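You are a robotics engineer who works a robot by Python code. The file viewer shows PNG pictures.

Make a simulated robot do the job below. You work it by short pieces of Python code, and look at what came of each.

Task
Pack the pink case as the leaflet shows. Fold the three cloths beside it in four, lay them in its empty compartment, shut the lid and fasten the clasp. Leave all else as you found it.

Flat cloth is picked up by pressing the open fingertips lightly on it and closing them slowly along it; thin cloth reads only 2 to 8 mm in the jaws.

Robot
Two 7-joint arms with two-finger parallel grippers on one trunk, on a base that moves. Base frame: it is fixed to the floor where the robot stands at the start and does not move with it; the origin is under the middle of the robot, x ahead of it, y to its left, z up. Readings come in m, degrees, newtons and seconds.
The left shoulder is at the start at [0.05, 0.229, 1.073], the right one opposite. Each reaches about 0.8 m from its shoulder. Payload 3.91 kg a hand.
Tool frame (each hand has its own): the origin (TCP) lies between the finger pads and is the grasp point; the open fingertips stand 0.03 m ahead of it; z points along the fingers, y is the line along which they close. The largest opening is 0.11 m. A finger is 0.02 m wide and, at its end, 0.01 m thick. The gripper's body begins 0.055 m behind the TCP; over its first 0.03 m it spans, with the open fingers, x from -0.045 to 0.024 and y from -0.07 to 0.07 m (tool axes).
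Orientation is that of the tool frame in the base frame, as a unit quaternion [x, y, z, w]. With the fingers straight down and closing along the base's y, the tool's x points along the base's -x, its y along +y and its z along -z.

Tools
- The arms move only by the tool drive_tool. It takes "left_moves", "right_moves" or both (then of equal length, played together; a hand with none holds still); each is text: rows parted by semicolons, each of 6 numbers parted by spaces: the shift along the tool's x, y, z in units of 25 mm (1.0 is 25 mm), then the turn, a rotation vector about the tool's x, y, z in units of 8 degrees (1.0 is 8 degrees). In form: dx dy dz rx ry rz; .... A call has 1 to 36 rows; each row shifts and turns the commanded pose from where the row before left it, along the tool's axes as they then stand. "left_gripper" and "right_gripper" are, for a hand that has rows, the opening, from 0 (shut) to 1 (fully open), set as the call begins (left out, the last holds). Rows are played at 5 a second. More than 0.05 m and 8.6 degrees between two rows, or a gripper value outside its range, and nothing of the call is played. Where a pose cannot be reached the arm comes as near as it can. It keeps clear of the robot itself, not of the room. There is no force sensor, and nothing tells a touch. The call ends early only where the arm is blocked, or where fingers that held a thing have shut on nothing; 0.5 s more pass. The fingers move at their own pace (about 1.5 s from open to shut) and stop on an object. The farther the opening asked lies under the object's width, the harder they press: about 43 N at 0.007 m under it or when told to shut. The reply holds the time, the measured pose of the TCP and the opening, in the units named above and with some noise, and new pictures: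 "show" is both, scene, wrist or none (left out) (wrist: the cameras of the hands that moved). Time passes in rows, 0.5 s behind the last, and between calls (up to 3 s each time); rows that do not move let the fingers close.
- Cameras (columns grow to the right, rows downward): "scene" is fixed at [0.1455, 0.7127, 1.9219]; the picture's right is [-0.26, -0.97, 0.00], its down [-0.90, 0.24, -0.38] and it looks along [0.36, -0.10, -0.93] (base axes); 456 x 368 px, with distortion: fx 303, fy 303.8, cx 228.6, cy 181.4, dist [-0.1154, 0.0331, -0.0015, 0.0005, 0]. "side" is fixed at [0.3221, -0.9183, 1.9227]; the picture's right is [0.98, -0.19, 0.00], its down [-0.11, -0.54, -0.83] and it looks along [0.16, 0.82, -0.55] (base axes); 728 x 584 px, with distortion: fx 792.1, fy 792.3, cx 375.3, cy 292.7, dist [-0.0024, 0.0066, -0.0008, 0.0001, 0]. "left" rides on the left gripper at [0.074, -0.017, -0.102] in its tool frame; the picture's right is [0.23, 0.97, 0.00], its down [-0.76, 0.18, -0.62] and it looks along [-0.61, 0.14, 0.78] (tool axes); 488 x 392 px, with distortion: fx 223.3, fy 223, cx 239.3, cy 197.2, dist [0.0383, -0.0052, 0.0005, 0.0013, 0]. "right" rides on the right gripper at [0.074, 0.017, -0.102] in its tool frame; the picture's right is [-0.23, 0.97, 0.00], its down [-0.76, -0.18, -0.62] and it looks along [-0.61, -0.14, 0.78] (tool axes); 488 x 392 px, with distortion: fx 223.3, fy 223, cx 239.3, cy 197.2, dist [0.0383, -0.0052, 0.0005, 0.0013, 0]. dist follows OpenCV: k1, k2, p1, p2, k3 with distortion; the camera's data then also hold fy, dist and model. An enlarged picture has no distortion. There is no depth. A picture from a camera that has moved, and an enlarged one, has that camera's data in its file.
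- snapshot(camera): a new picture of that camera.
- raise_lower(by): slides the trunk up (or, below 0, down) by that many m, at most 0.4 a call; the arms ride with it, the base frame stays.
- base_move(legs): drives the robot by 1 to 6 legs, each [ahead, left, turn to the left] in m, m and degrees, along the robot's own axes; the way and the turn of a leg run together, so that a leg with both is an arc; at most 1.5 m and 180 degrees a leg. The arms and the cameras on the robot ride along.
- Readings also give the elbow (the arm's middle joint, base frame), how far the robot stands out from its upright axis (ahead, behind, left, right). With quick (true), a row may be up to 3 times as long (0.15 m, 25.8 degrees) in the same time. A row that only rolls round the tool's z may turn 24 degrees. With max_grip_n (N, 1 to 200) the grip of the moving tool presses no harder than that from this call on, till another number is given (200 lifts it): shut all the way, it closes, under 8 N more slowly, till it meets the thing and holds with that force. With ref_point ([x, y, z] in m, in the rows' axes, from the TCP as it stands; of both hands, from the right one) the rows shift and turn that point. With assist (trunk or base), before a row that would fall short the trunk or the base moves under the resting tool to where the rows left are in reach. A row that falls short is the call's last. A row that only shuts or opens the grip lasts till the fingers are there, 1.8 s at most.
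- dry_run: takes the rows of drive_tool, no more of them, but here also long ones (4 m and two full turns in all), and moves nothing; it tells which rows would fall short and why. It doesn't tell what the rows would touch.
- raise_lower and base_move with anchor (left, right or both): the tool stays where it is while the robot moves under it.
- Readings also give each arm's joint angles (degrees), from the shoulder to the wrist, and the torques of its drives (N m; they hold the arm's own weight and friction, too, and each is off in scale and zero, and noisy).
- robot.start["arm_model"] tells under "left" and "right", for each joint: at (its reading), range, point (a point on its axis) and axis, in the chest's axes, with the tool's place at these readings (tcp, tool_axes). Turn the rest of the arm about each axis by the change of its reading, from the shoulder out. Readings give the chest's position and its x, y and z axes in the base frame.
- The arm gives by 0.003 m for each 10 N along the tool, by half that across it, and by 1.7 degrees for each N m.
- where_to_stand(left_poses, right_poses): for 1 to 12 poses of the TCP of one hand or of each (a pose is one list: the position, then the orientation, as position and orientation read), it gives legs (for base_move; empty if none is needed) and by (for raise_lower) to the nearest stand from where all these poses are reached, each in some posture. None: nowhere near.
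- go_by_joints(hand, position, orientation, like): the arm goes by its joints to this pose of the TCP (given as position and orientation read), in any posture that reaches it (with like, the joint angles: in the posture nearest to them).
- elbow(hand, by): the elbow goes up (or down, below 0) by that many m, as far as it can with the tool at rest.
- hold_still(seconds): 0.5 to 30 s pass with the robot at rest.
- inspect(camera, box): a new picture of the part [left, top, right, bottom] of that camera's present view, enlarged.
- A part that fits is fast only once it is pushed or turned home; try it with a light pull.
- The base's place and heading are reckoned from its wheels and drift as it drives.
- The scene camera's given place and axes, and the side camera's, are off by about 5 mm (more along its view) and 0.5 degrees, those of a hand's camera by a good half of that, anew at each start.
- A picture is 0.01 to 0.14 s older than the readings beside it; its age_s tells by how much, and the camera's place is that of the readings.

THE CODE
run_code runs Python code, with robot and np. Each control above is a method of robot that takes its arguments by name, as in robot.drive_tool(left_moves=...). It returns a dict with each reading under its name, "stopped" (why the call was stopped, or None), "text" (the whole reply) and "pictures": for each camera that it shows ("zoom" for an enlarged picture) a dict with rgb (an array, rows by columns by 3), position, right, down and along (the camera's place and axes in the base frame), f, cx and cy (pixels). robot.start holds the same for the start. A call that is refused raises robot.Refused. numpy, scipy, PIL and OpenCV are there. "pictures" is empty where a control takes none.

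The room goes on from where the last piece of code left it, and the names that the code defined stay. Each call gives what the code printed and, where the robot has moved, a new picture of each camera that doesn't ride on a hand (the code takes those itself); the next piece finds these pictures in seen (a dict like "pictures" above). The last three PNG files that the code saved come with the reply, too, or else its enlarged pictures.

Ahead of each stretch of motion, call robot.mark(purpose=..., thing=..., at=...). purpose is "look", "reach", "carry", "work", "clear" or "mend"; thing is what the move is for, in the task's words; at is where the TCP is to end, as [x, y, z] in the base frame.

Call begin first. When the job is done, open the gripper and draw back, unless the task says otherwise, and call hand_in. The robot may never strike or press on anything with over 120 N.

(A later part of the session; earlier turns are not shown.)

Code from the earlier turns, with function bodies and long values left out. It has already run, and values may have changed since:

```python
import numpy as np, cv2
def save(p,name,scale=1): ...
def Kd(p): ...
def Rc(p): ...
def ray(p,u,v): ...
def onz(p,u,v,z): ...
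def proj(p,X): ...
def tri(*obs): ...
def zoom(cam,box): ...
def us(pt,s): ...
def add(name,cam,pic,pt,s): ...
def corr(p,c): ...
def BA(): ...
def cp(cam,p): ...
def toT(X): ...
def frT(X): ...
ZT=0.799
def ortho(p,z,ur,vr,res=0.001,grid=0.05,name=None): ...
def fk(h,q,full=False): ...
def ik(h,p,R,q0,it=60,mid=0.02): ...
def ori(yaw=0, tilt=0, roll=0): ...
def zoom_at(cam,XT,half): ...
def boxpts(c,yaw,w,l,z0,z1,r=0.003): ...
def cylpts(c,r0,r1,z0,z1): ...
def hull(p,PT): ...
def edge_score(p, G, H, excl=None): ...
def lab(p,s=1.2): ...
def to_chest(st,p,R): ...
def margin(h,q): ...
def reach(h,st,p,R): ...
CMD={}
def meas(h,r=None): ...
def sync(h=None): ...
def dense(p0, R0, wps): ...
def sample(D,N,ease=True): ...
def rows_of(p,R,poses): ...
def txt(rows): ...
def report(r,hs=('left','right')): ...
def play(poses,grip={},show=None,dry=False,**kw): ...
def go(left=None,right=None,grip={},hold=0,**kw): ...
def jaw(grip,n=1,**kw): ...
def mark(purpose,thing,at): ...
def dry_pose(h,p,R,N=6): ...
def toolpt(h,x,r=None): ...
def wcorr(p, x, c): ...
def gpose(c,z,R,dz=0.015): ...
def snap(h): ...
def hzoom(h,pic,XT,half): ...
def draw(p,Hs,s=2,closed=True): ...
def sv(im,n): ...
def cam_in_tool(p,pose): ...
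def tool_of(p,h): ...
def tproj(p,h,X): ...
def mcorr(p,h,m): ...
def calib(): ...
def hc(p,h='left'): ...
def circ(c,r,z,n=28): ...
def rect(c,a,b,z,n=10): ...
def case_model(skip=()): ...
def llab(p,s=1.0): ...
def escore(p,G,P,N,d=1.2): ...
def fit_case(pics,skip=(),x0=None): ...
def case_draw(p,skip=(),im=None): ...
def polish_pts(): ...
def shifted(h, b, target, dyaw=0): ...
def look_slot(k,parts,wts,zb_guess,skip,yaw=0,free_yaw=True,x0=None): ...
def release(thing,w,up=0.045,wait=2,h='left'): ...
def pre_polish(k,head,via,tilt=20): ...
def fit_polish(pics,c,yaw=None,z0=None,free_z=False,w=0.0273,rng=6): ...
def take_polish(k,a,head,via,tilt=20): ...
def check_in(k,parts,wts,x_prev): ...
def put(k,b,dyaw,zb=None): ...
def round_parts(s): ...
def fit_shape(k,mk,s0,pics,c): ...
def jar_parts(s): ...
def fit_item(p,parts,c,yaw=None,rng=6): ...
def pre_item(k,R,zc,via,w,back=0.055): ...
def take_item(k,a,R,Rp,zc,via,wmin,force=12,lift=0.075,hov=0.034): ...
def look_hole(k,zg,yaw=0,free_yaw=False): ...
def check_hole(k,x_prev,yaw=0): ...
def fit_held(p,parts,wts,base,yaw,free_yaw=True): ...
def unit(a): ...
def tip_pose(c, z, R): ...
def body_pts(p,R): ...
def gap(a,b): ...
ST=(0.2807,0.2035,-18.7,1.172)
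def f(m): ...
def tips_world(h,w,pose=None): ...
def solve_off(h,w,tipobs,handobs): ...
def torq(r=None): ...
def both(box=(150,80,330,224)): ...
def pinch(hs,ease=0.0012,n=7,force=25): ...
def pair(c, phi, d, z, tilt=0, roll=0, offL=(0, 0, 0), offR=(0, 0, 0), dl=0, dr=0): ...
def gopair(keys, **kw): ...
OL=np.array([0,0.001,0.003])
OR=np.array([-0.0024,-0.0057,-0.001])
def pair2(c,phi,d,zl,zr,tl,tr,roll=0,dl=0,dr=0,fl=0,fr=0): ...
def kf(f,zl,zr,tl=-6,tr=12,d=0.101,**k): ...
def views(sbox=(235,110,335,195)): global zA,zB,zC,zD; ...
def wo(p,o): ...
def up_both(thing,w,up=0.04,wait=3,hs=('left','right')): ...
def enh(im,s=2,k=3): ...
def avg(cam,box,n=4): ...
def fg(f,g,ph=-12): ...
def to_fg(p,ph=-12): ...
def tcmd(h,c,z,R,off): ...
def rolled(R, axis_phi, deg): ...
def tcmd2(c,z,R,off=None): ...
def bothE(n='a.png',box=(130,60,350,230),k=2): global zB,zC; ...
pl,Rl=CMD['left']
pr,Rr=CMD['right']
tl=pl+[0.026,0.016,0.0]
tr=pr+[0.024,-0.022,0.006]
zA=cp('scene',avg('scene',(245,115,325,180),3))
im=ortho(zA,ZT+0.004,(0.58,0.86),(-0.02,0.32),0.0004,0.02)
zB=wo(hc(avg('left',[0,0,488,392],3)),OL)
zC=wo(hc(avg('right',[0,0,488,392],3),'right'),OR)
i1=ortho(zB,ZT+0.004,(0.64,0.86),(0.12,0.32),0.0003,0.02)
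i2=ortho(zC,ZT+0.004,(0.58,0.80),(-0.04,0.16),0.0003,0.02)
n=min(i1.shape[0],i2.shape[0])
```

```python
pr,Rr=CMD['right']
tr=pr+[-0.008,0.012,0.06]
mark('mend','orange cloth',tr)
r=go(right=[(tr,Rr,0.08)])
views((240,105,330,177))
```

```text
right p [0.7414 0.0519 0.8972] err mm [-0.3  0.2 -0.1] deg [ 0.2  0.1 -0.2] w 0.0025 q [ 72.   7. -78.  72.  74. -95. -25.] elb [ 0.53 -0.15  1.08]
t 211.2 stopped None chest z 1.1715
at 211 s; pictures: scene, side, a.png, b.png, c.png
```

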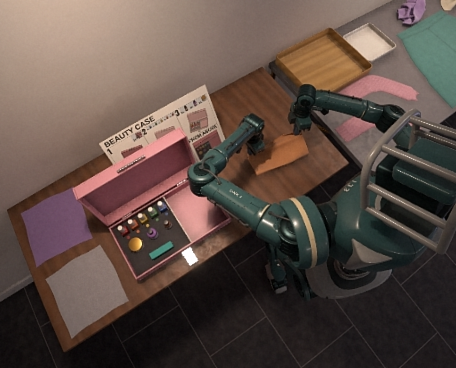

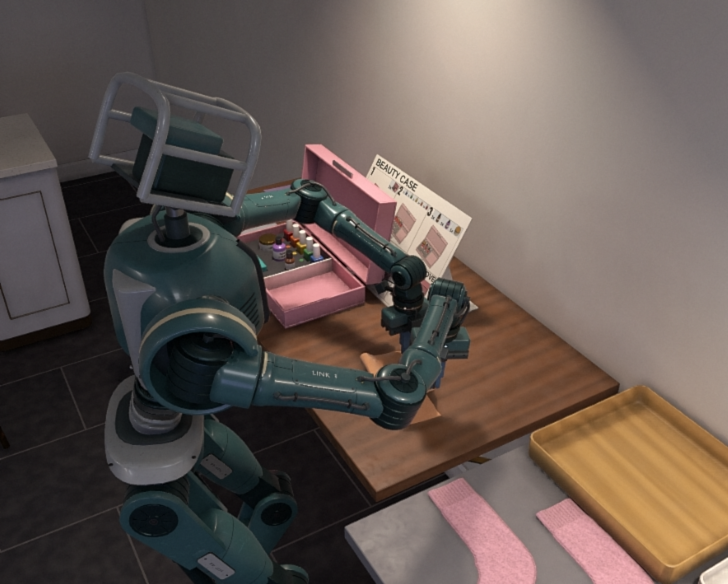

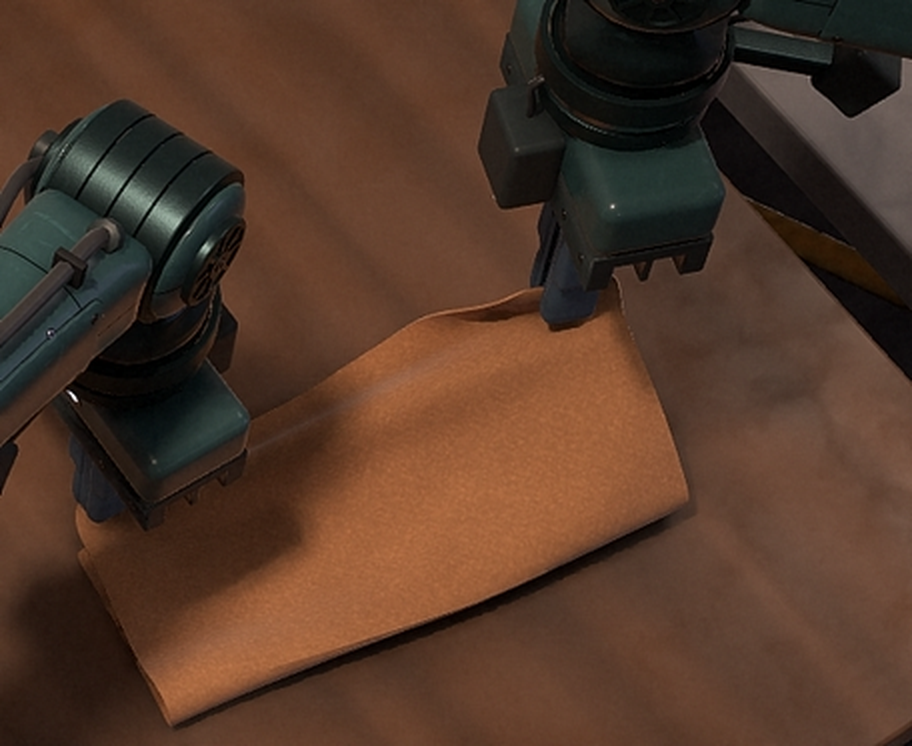

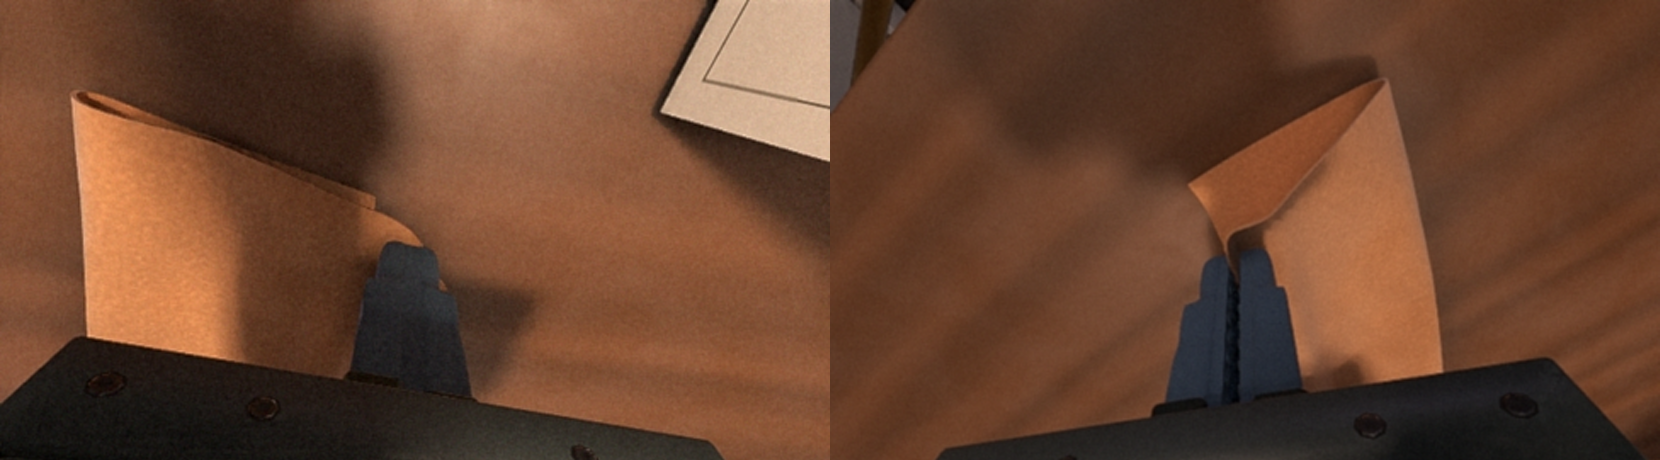

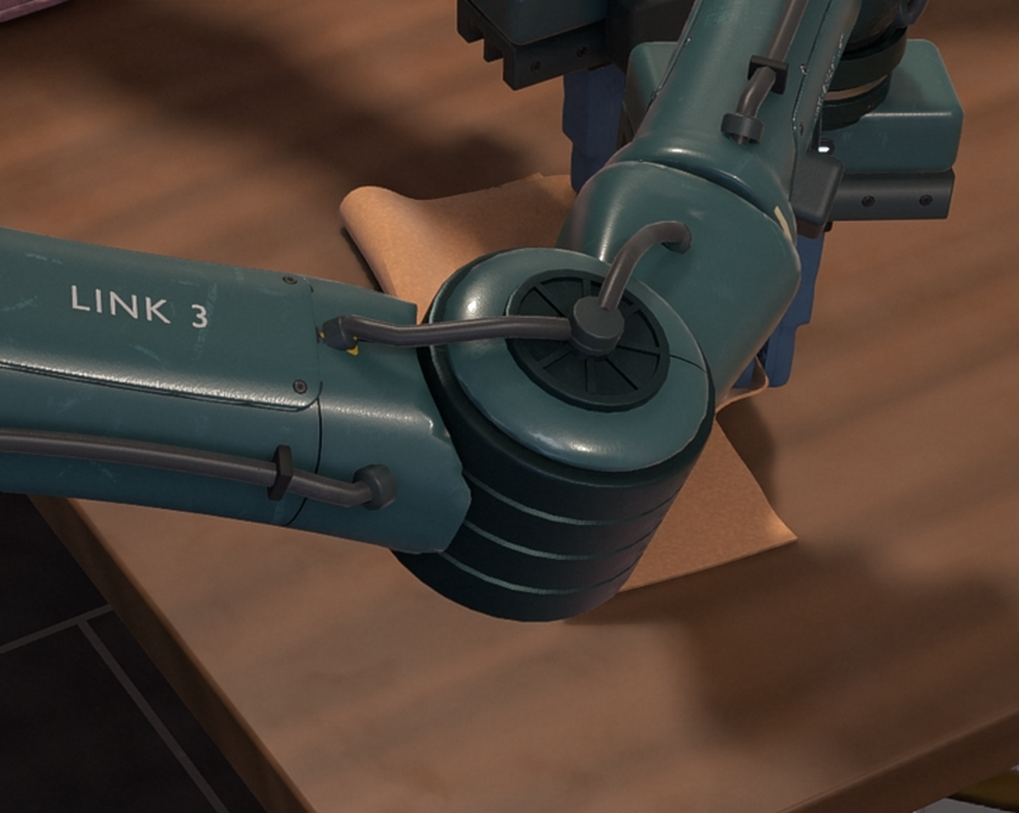

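```python
pl,Rl=CMD['left']
tl=pl+[0.0,0.012,0.045]
mark('mend','orange cloth',tl)
r=go(left=[(pl+[0,0,0.02],Rl,0.08,0.01),(tl,Rl,0.1)],grip={'left':0.046},max_grip_n=25)
zA=cp('scene',avg('scene',(240,105,330,177),3));save(zA,'a.png',2)
zB=wo(hc(avg('left',[110,50,350,242],3)),OL);sv(enh(zB['rgb'],1.3,2),'b.png')
zD=cp('side',avg('side',[330,310,470,422],2));save(zD,'c.png',1.4)
```

```text
left p [0.793  0.2462 0.8706] err mm [-0.8 -0.6  1.6] deg [ 0.1 -0.2 -0.1] w 0.0455 q [ 77.  45. -92.  97.  79. -80. -20.] elb [0.68 0.52 1.12]
t 212.4 stopped None chest z 1.1715
at 212 s; pictures: scene, side, a.png, b.png, c.png
```

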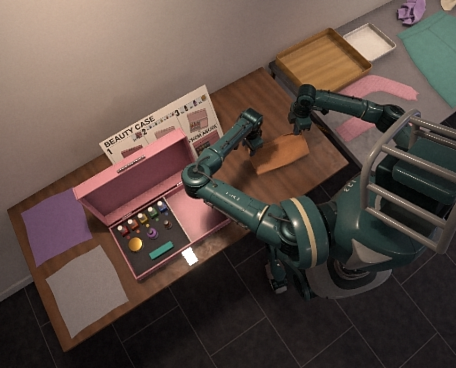

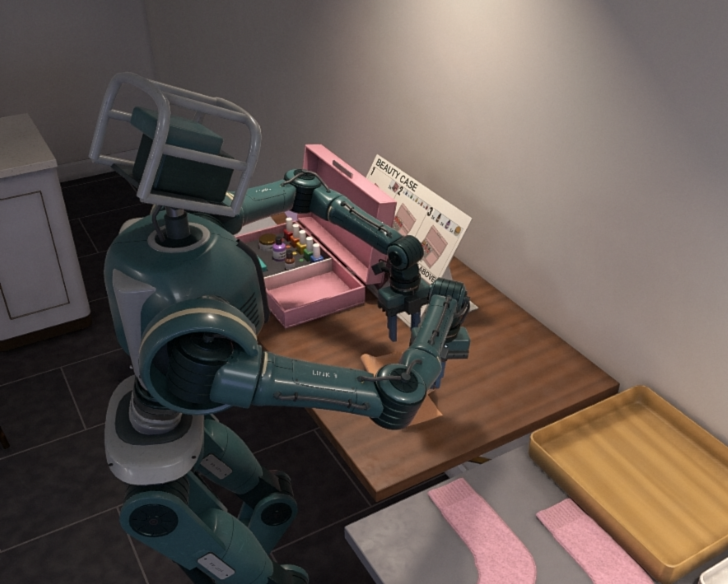

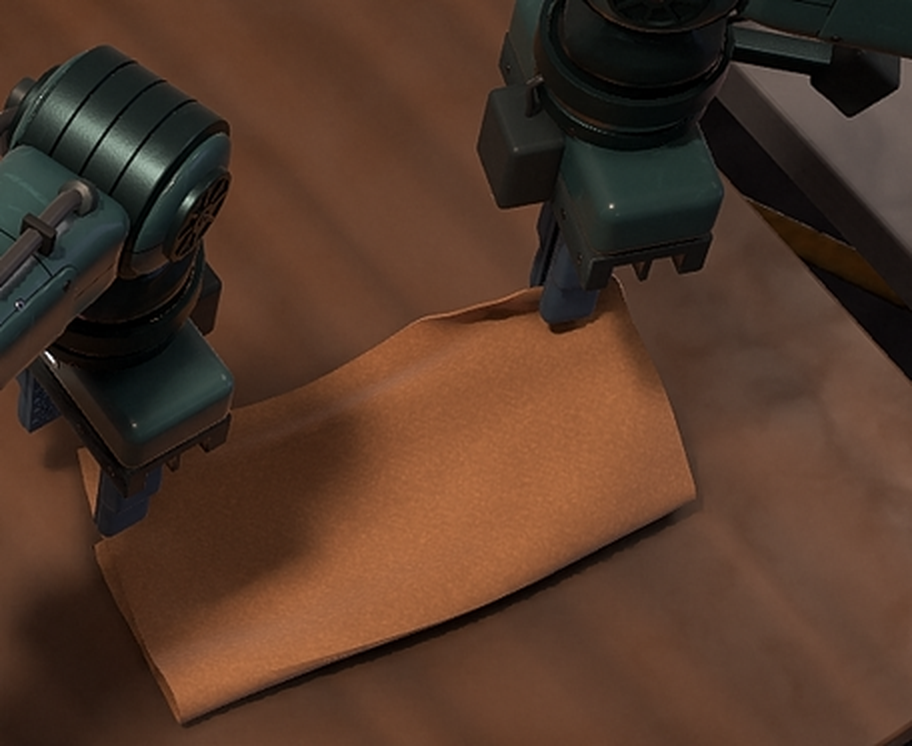

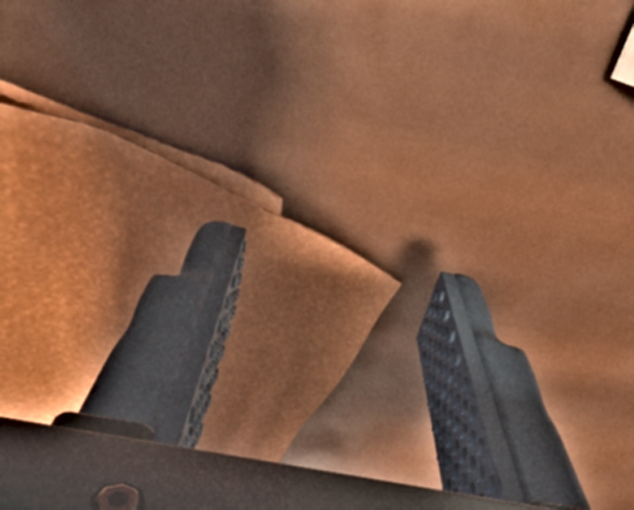

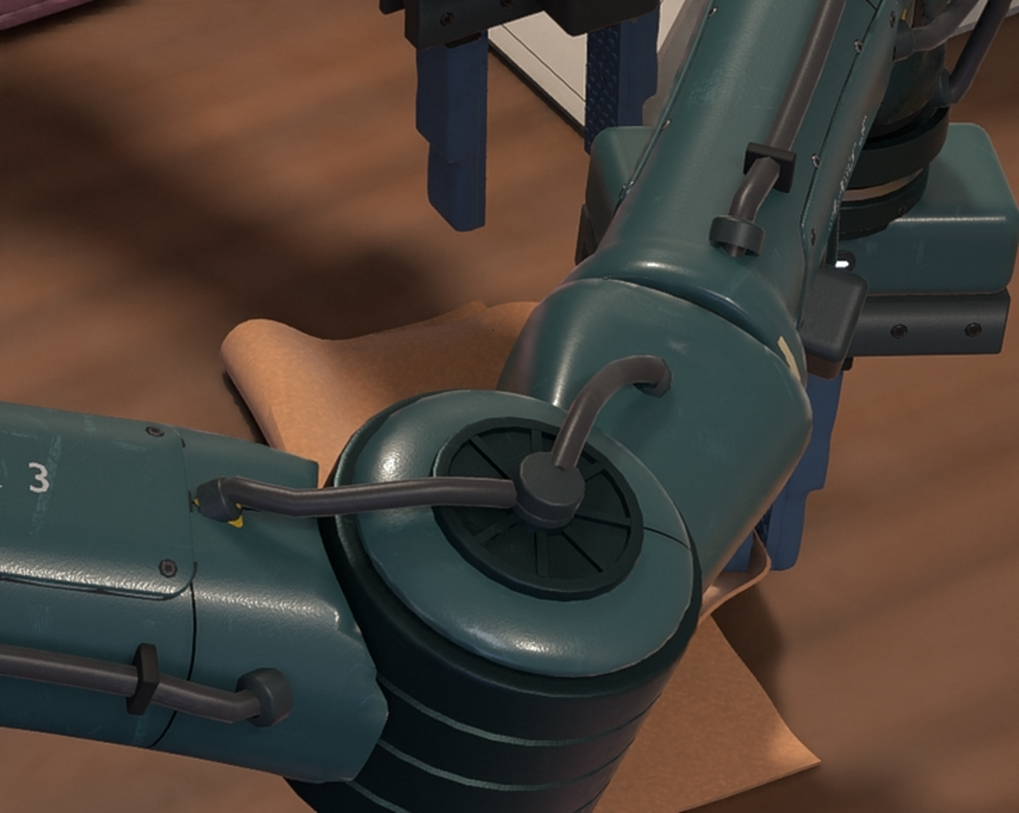

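```python
zF=wo(hc(avg('left',[0,0,488,392],3)),OL)
i1=ortho(zB,ZT+0.004,(0.70,0.86),(0.14,0.30),0.0002,0.01);i2=ortho(zA,ZT+0.004,(0.70,0.86),(0.10,0.30),0.0002,0.01)
n=min(i1.shape[0],i2.shape[0]);sv(np.hstack([i1[:n],i2[:n]]),'a.png')
print(zB['rgb'].shape)
X,e_=tri((zA,*us((78,449),2)),(zB,*us((401,283),634/zB['rgb'].shape[1])));print(toT(X),e_)
X,e_=tri((zA,*us((93,545),2)),(zB,*us((281,198),634/zB['rgb'].shape[1])));print(toT(X),e_)
```

```text
(392, 488, 3)
[0.8169 0.229  0.8   ] [0.0003, 0.0003]
[0.7746 0.2513 0.8044] [0.0001, 0.0001]
at 212 s; pictures: a.png
```

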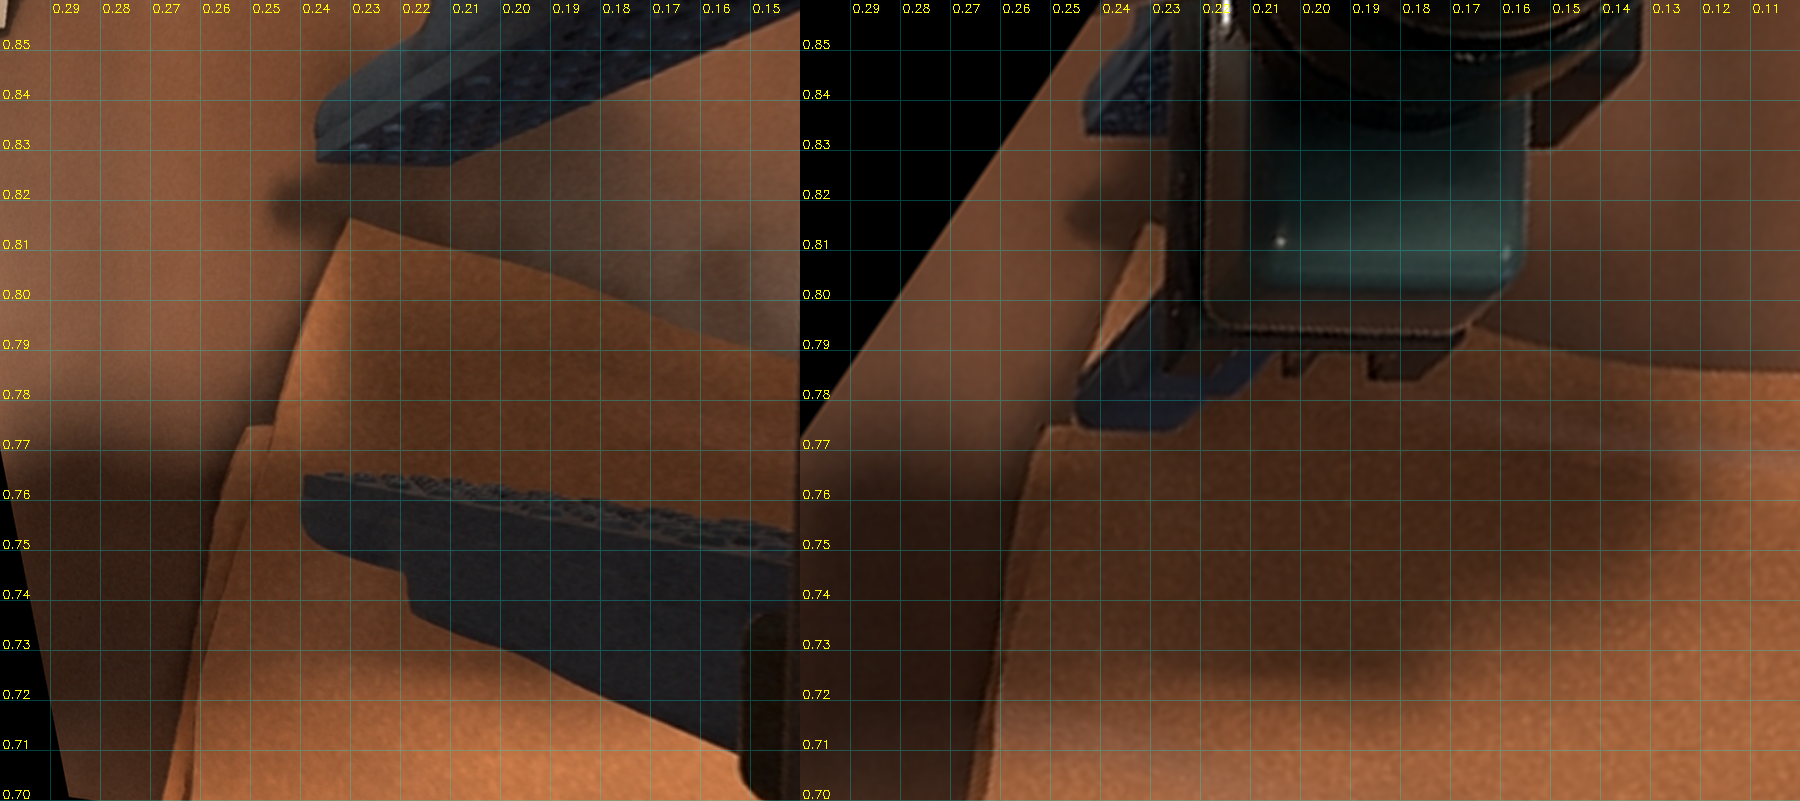

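```python
pr,Rr=CMD['right']
for yaw in(-15,-25,-35):
  for dv in(0.0,0.012):
    RL=ori(yaw,0);pL=tip_pose((0.795,0.2005),ZT+0.0035,RL)-OL
    for Rq in (Rr,rolled(ori(77,0),-13,5)):
        print(yaw,dv,gap((pL,RL),(pr+[-0.005,dv,-0.03],Rq)))
print(reach('left',ST,pL,ori(-15,0)))
```

```text
-15 0.0 0.04176045872309035
-15 0.0 0.04087823307020234
-15 0.012 0.030316158345881816
-15 0.012 0.029669873685008338
-25 0.0 0.0418452046998588
-25 0.0 0.03506229917461566
-25 0.012 0.031004768961668455
-25 0.012 0.024314253923984463
-35 0.0 0.035796943593973236
-35 0.0 0.031279625463516064
-35 0.012 0.025788465568227288
-35 0.012 0.019369160629439764
(np.float64(33.86029744611022), array([ 67.4271,  34.3211, -85.1982,  87.1935,  71.7199, -81.1397,  57.2192]), array([[ 0.05  ,  0.1646,  0.    ],
       [ 0.05  ,  0.229 ,  0.    ],
       [ 0.121 ,  0.2814, -0.0295],
       [ 0.2974,  0.3874, -0.101 ],
       [ 0.3686,  0.3231, -0.122 ],
       [ 0.4884,  0.161 , -0.1534],
       [ 0.4884,  0.1611, -0.2084]]))
at 212 s; pictures: none, as the robot has not moved
```

```python
RL=ori(-15,0);cL=(0.795,0.2005)
pL=tip_pose(cL,ZT+0.0035,RL)-OL
pl,Rl=CMD['left']
mark('mend','orange cloth',pL)
r=go(left=[(pL+[0,0.008,0.036],ori(-30,0),0.1,0.01),(pL+[0,0,0.018],RL,0.06)],right=[(pr+[-0.005,0.010,-0.028],Rr,0.03)],grip={'left':0.044})
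zB=wo(hc(avg('left',[130,70,350,246],3)),OL)
im=enh(zB['rgb'],1.3,2);k=im.shape[1]/zB['rgb'].shape[1]
for sy in(-1,1):
    pts=np.array([[pL[0]+OL[0],pL[1]+OL[1],ZT+0.003]+RL@[sx*0.01,sy*(0.022+t),0] for sx,t in((1,0),(1,0.01),(-1,0.01),(-1,0))])
    cv2.polylines(im,[(proj(zB,frT(pts))*k).astype('i4')],True,(0,255,0),1)
sv(im,'a.png')
zA=cp('scene',avg('scene',(240,105,330,177),3));save(zA,'b.png',2)
```

```text
left p [0.7944 0.1984 0.8488] err mm [-0.6 -1.1  2.2] deg [ 0.2  0.2 -0.3] w 0.0455 q [ 72.  36. -89.  89.  76. -81.  58.] elb [0.69 0.48 1.09]
right p [0.7377 0.0613 0.8686] err mm [ 1.1 -0.4 -0.7] deg [ 0.1  0.2 -0.1] w 0.0025 q [ 69.   6. -80.  71.  72. -92. -24.] elb [ 0.52 -0.14  1.06]
t 215.3 stopped None chest z 1.1728
at 215 s; pictures: scene, side, a.png, b.png
```

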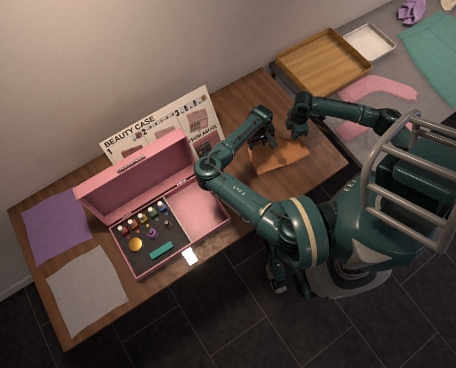

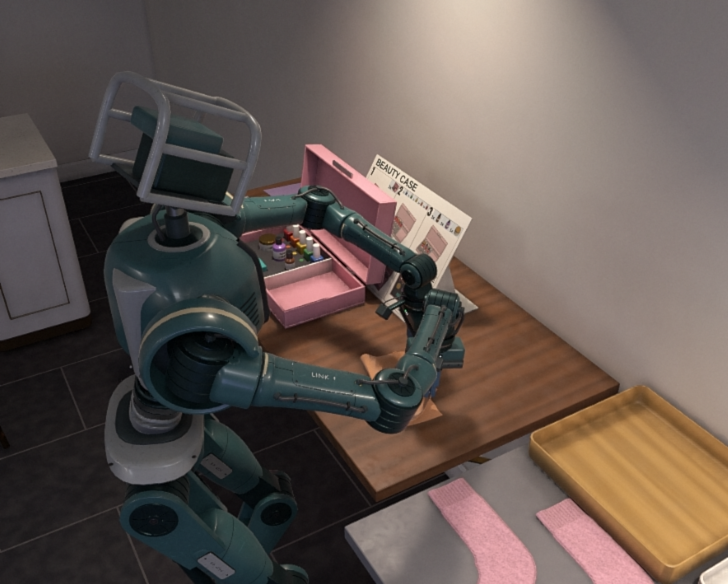

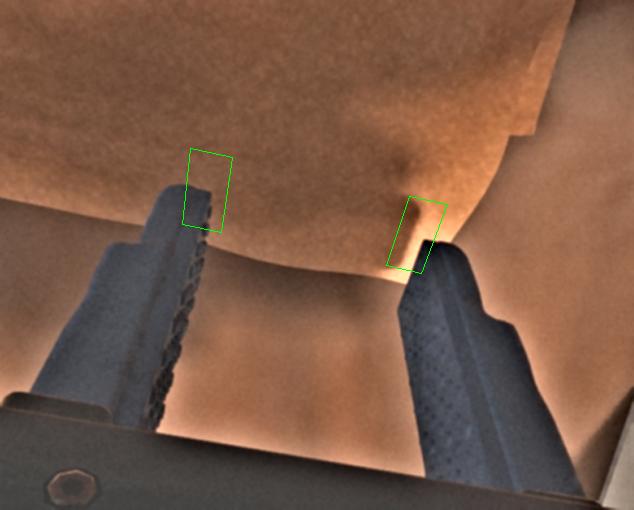

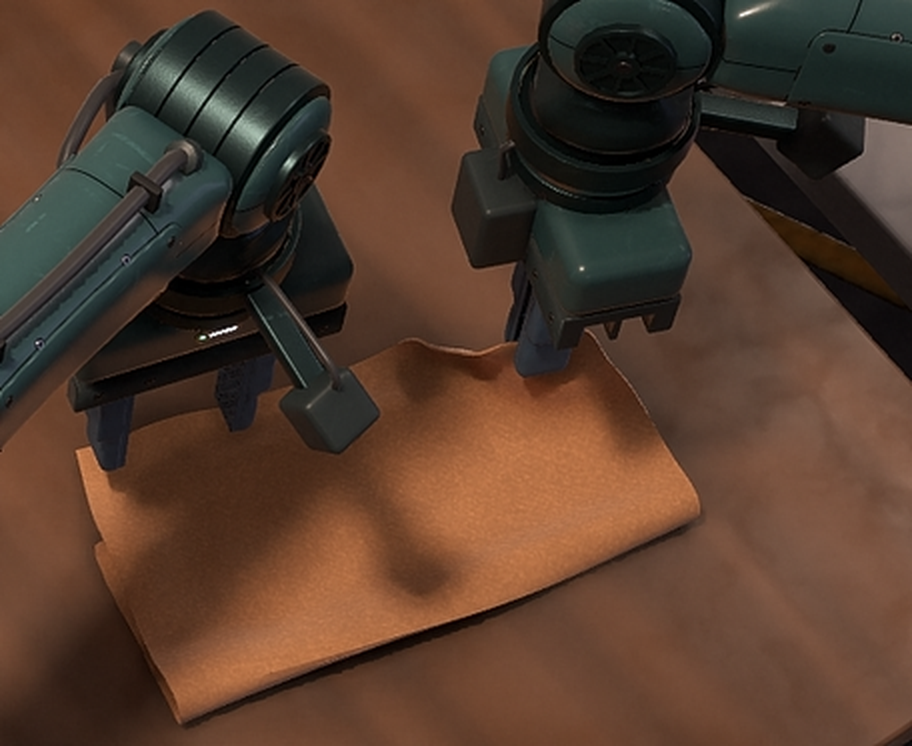

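```python
t=np.array([pL[0]-0.0005,pL[1]+0.001,0.8238])
mark('reach','orange cloth',t)
r=go(left=[(t,RL,0.04)])
r=jaw({'left':0},max_grip_n=7.5)
r=jaw({'left':0},max_grip_n=25)
zB=wo(hc(avg('left',[130,70,350,246],3)),OL);sv(enh(zB['rgb'],1.3,2),'a.png')
zA=cp('scene',avg('scene',(240,105,330,177),3));save(zA,'b.png',2)
```

```text
left p [0.7942 0.1992 0.8266] err mm [-0.3 -1.3  2.8] deg [-0.  -0.1 -0.2] w 0.0428 q [ 70.  35. -90.  88.  74. -78.  58.] elb [0.69 0.47 1.08]
t 216.5 stopped None chest z 1.1729
left p [0.794  0.1987 0.8267] err mm [-0.5 -1.8  2.9] deg [-0.4 -0.  -0.3] w 0.0023 q [ 70.  35. -89.  88.  74. -78.  58.] elb [0.69 0.47 1.08]
t 219.5 stopped None chest z 1.1728
left p [0.7934 0.1996 0.8268] err mm [-1.1 -0.9  3. ] deg [-0.4 -0.  -0.3] w 0.0025 q [ 70.  35. -89.  88.  74. -78.  58.] elb [0.69 0.48 1.08]
t 220.1 stopped None chest z 1.1728
at 220 s; pictures: scene, side, a.png, b.png
```

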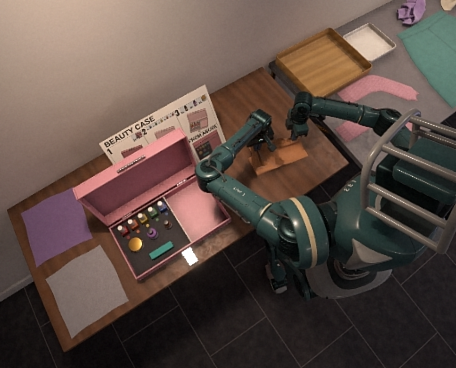

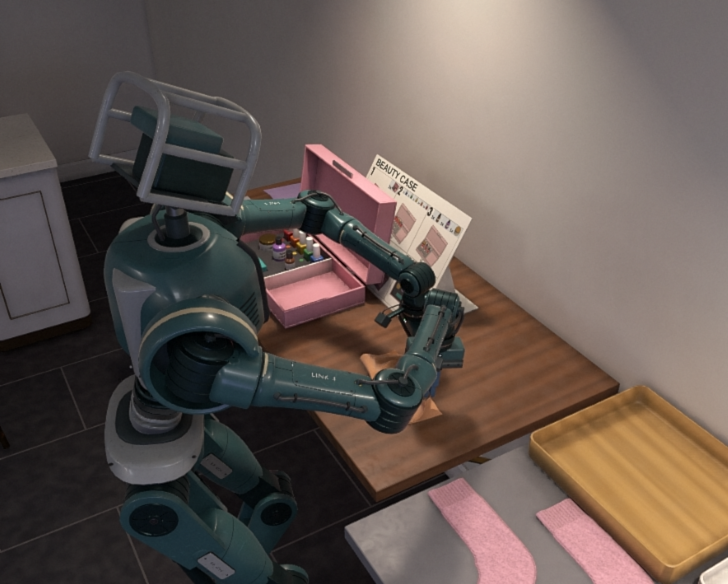

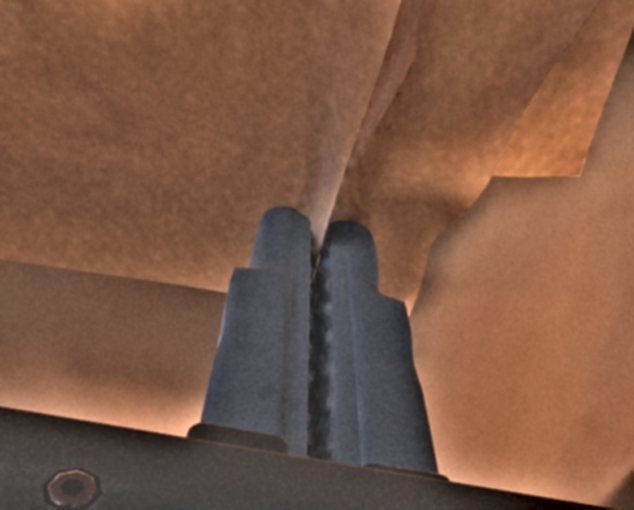

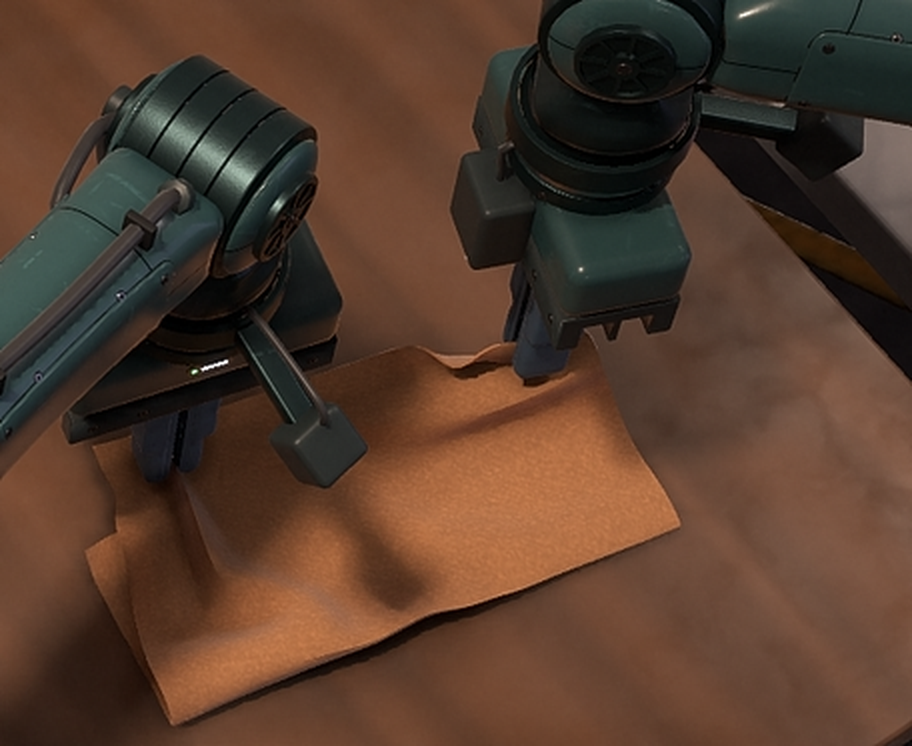

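```python
zB=wo(hc(avg('left',[0,0,488,392],3)),OL);zC=wo(hc(avg('right',[0,0,488,392],3),'right'),OR)
i1=ortho(zB,ZT+0.003,(0.62,0.84),(0.06,0.30),0.0003,0.02);i2=ortho(zC,ZT+0.003,(0.60,0.82),(-0.02,0.18),0.0003,0.02)
n=min(i1.shape[0],i2.shape[0]);sv(np.hstack([i1[:n],i2[:n]]),'a.png')
sv(ortho(zA,ZT+0.004,(0.60,0.86),(-0.02,0.32),0.0004,0.02),'b.png')
z_=hc(avg('right',[150,40,420,256],3),'right');sv(enh(z_['rgb'],1.3,2),'c.png')
```

```text
at 220 s; pictures: a.png, b.png, c.png
```

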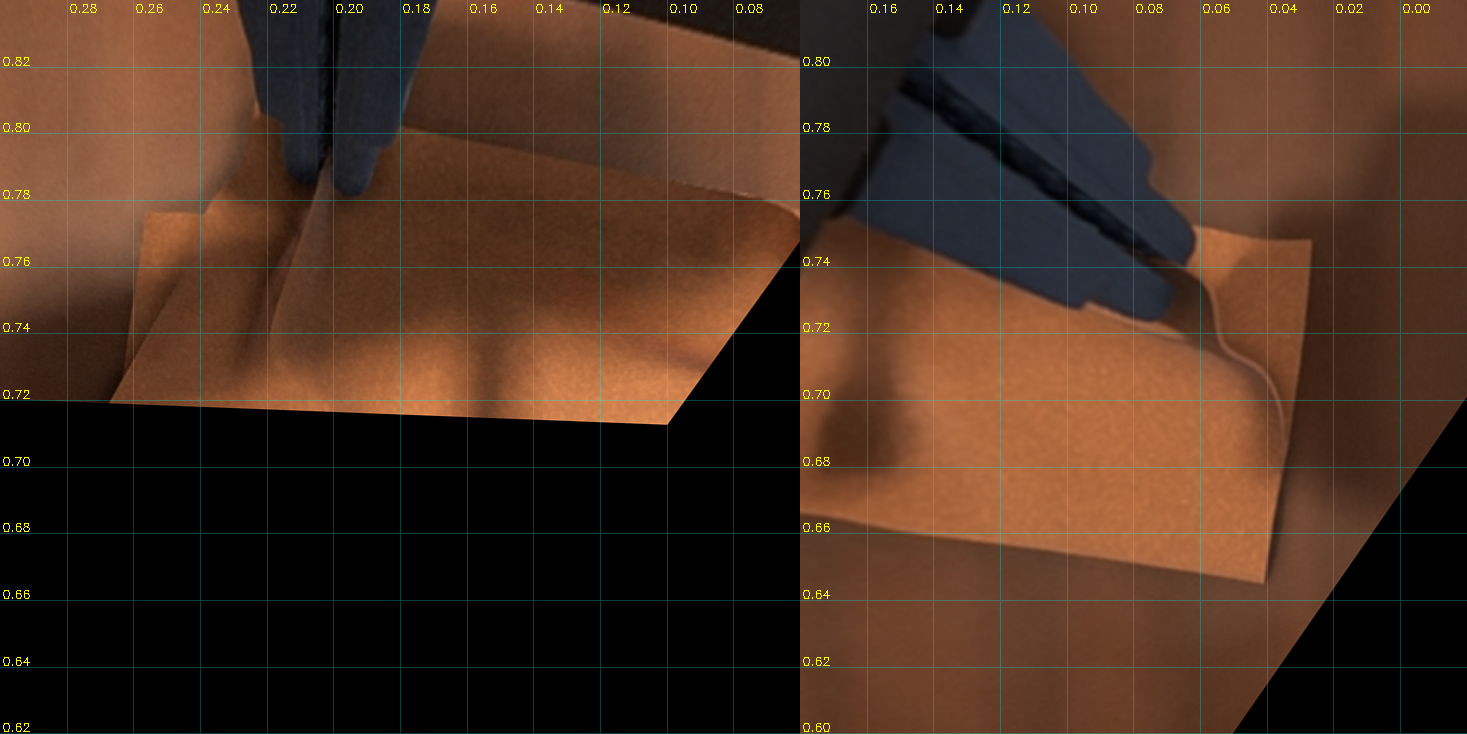

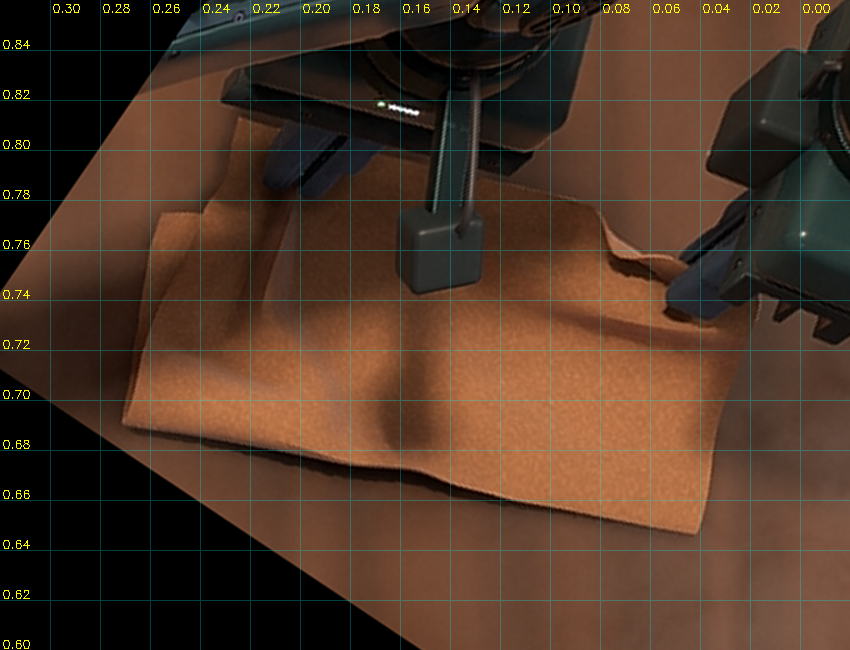

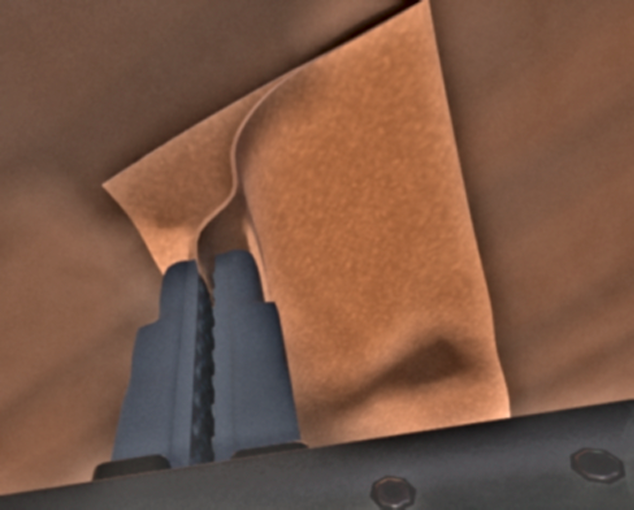

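```python
phi=-7
RL=ori(phi,0);RR=rolled(ori(phi+82,0),phi,-20)
cL=np.array([0.755,0.2035]);cR=np.array([0.735,0.047]);f=unit(phi)
def PL(c,z,R=None): R=RL if R is None else R;return (tip_pose(c,z,R)-OL-np.array([-0.0006,-0.001,0.002]),R)
def PR(c,z,R=None): R=RR if R is None else R;return (tip_pose(c,z,R)-OR,R)
pl,Rl=CMD['left'];pr,Rr=CMD['right']
k1=((pl+[-0.006,0.002,0.035],Rl),(pr+[-0.004,0,0.012],Rr),0.07,0.015)
k2=(PL(cL-0.008*f,ZT+0.042),PR(cR-0.008*f,ZT+0.045),0.06,0)
print(gap(k1[0],k1[1]),gap(k2[0],k2[1]),gap(PL(cL,ZT+0.006),PR(cR,ZT+0.008)))
print(reach('right',ST,*PR(cR,ZT+0.008))[:2])
gopair([k1,k2],dry=True)
```

```text
0.03459516028608937 0.027904629794047613 0.02795426408279684
(np.float64(15.44974250041166), array([ 67.6197,  -4.9727, -77.0734,  42.1412,  75.5263, -99.5503, -47.2945]))
7 every row is in reach
at 220 s; pictures: scene, side
```

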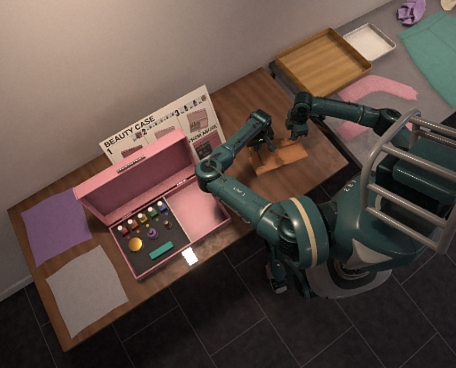

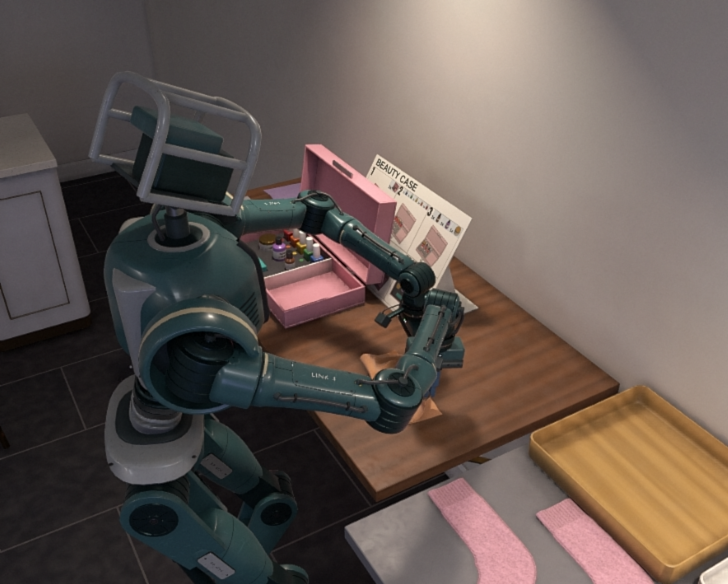

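```python
mark('mend','orange cloth',k2[0][0])
r=gopair([k1,k2])
def look3():
    global zA,zB,zC
    zA=cp('scene',avg('scene',(240,110,330,182),3));save(zA,'a.png',2)
    zB=wo(hc(avg('left',[0,0,488,392],3)),OL);zC=wo(hc(avg('right',[0,0,488,392],3),'right'),OR)
    i1=ortho(zB,ZT+0.003,(0.60,0.82),(0.06,0.30),0.0003,0.02);i2=ortho(zC,ZT+0.003,(0.58,0.80),(-0.02,0.18),0.0003,0.02)
    n=min(i1.shape[0],i2.shape[0]);sv(np.hstack([i1[:n],i2[:n]]),'b.png')
    sv(np.hstack([cv2.resize(z['rgb'],None,fx=1.7,fy=1.7,interpolation=cv2.INTER_CUBIC)[:460] for z in(zB,zC)]),'c.png')
look3()
```

```text
left p [0.7477 0.2039 0.8669] err mm [ 0.  -0.6  1.8] deg [-0.2  0.1 -0.2] w 0.0025 q [ 73.  40. -89. 102.  75. -83.  75.] elb [0.69 0.5  1.1 ]
right p [0.7393 0.0531 0.8726] err mm [-0.1  0.6 -0.2] deg [ 0.3 -0.1 -0. ] w 0.0025 q [  71.   -2.  -78.   50.   81. -102.  -42.] elb [ 0.54 -0.1   1.07]
t 222.0 stopped None chest z 1.1723
at 222 s; pictures: scene, side, a.png, b.png, c.png
```

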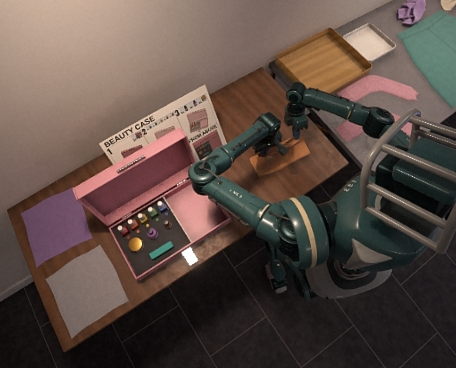

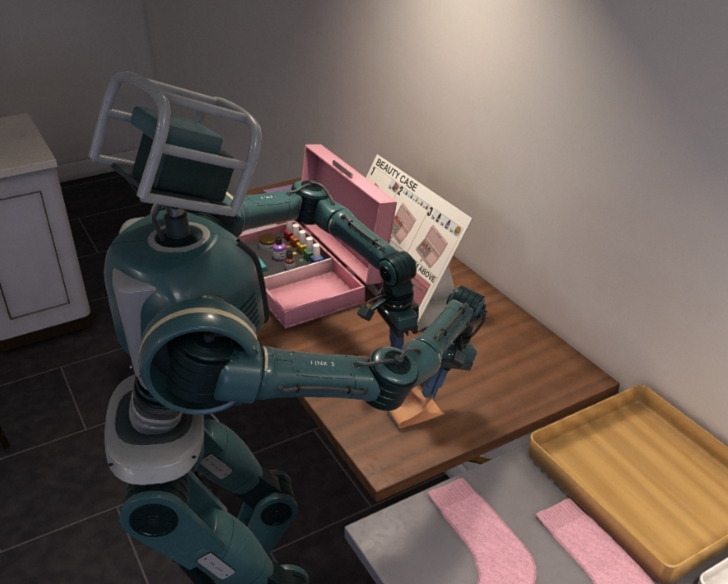

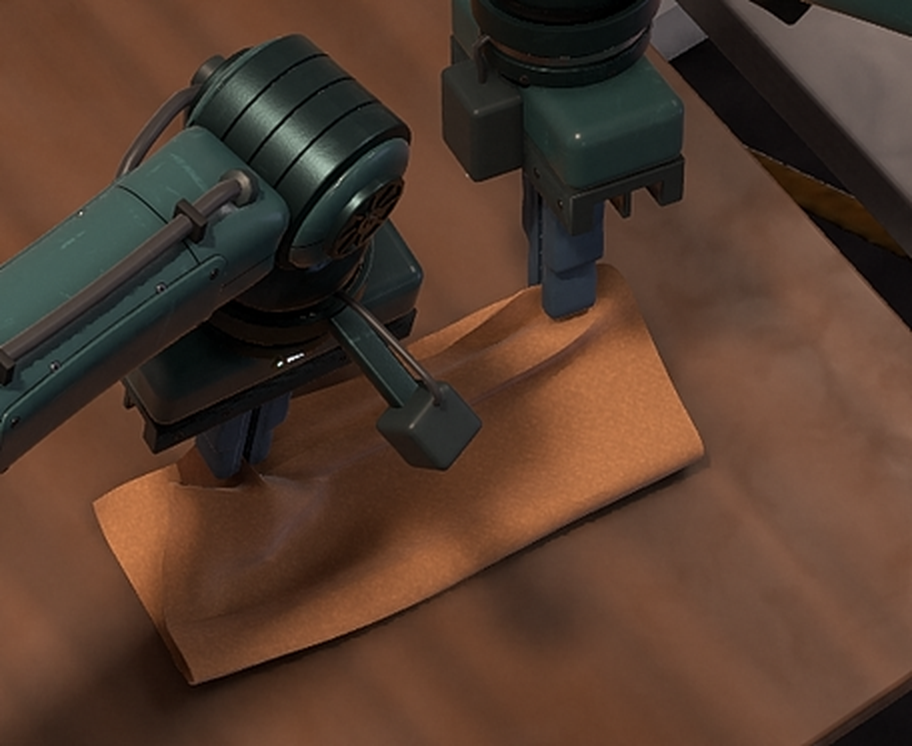

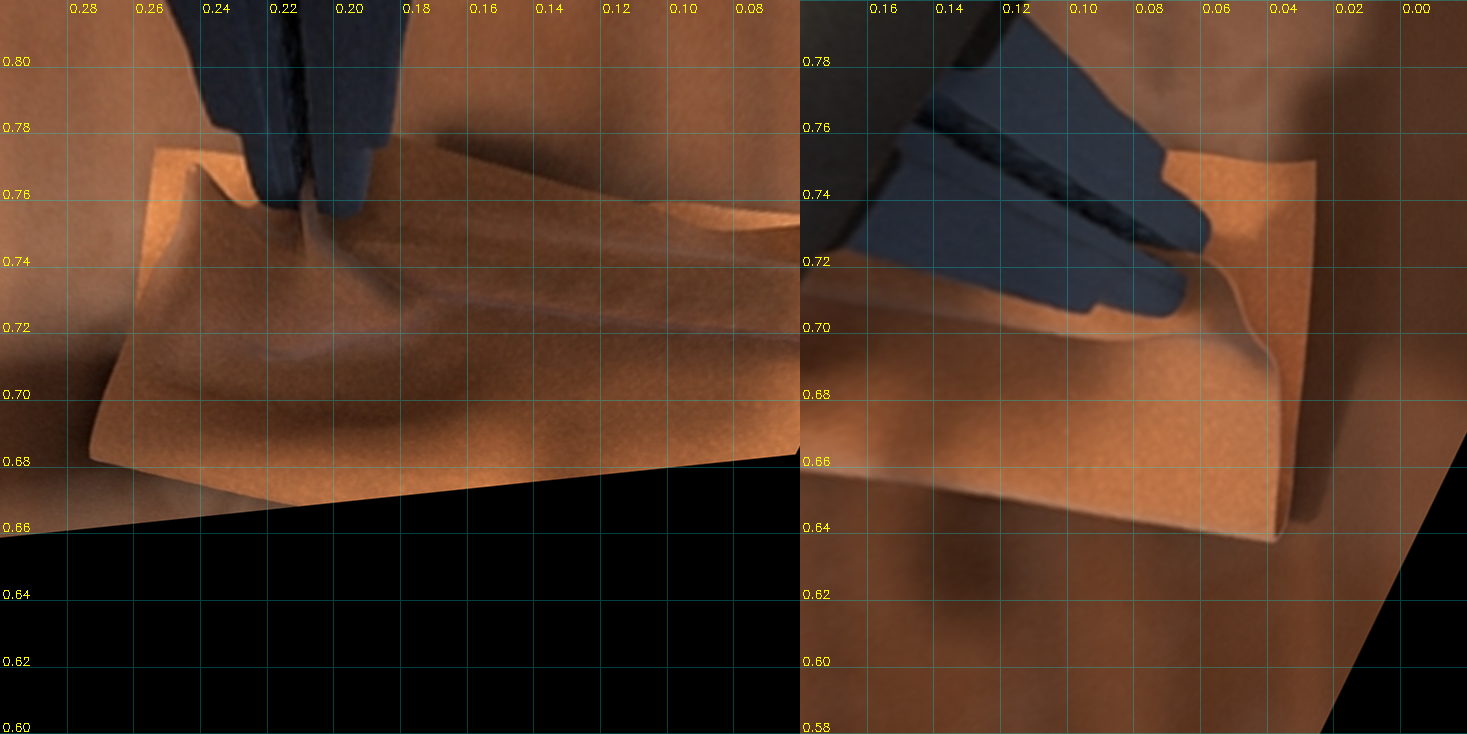

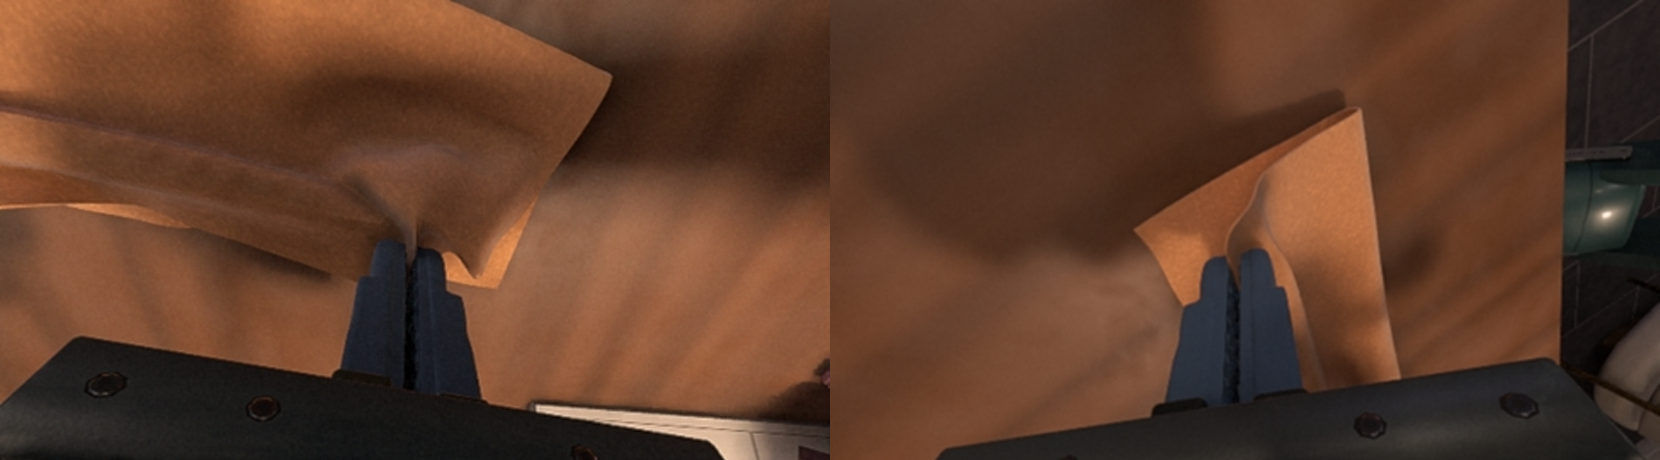

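```python
def K(x,z,tl,rr,sp,bl,dl=0.0,dr=0.0):
    e_=unit(phi+90)
    return (PL(cL-x*f+dl*e_,ZT+z,ori(phi,tl)),PR(cR-x*f+dr*e_,ZT+z+0.003,rolled(ori(phi+82,0),phi,rr)),sp,bl)
keys=[K(0.055,0.095,15,-15,0.09,0.025,-0.002,0.002),K(0.125,0.08,25,-10,0.09,0.015,-0.002,0.002),K(0.055,0.055,18,-18,0.07,0.02),K(0.003,0.03,8,-20,0.05,0,0.003,0.003)]
print([round(gap(k[0],k[1]),3) for k in keys])
r=gopair(keys,dry=True)
if 'every row' in r['text']:
    mark('mend','orange cloth',keys[-1][0][0]);r=gopair(keys);look3()
```

```text
[np.float64(0.024), np.float64(0.025), np.float64(0.029), np.float64(0.028)]
21 every row is in reach
left p [0.7483 0.2064 0.8564] err mm [-0.7 -0.9  2.3] deg [-0.1  0.1 -0.1] w 0.0025 q [ 73.  41. -92. 107.  65. -80.  81.] elb [0.69 0.5  1.1 ]
right p [0.7445 0.0558 0.8606] err mm [-0.1  1.  -0.2] deg [ 0.2 -0.2  0.2] w 0.0025 q [ 72.  -4. -82.  46.  83. -99. -44.] elb [ 0.54 -0.09  1.08]
t 226.7 stopped None chest z 1.1724
at 227 s; pictures: scene, side, a.png, b.png, c.png
```

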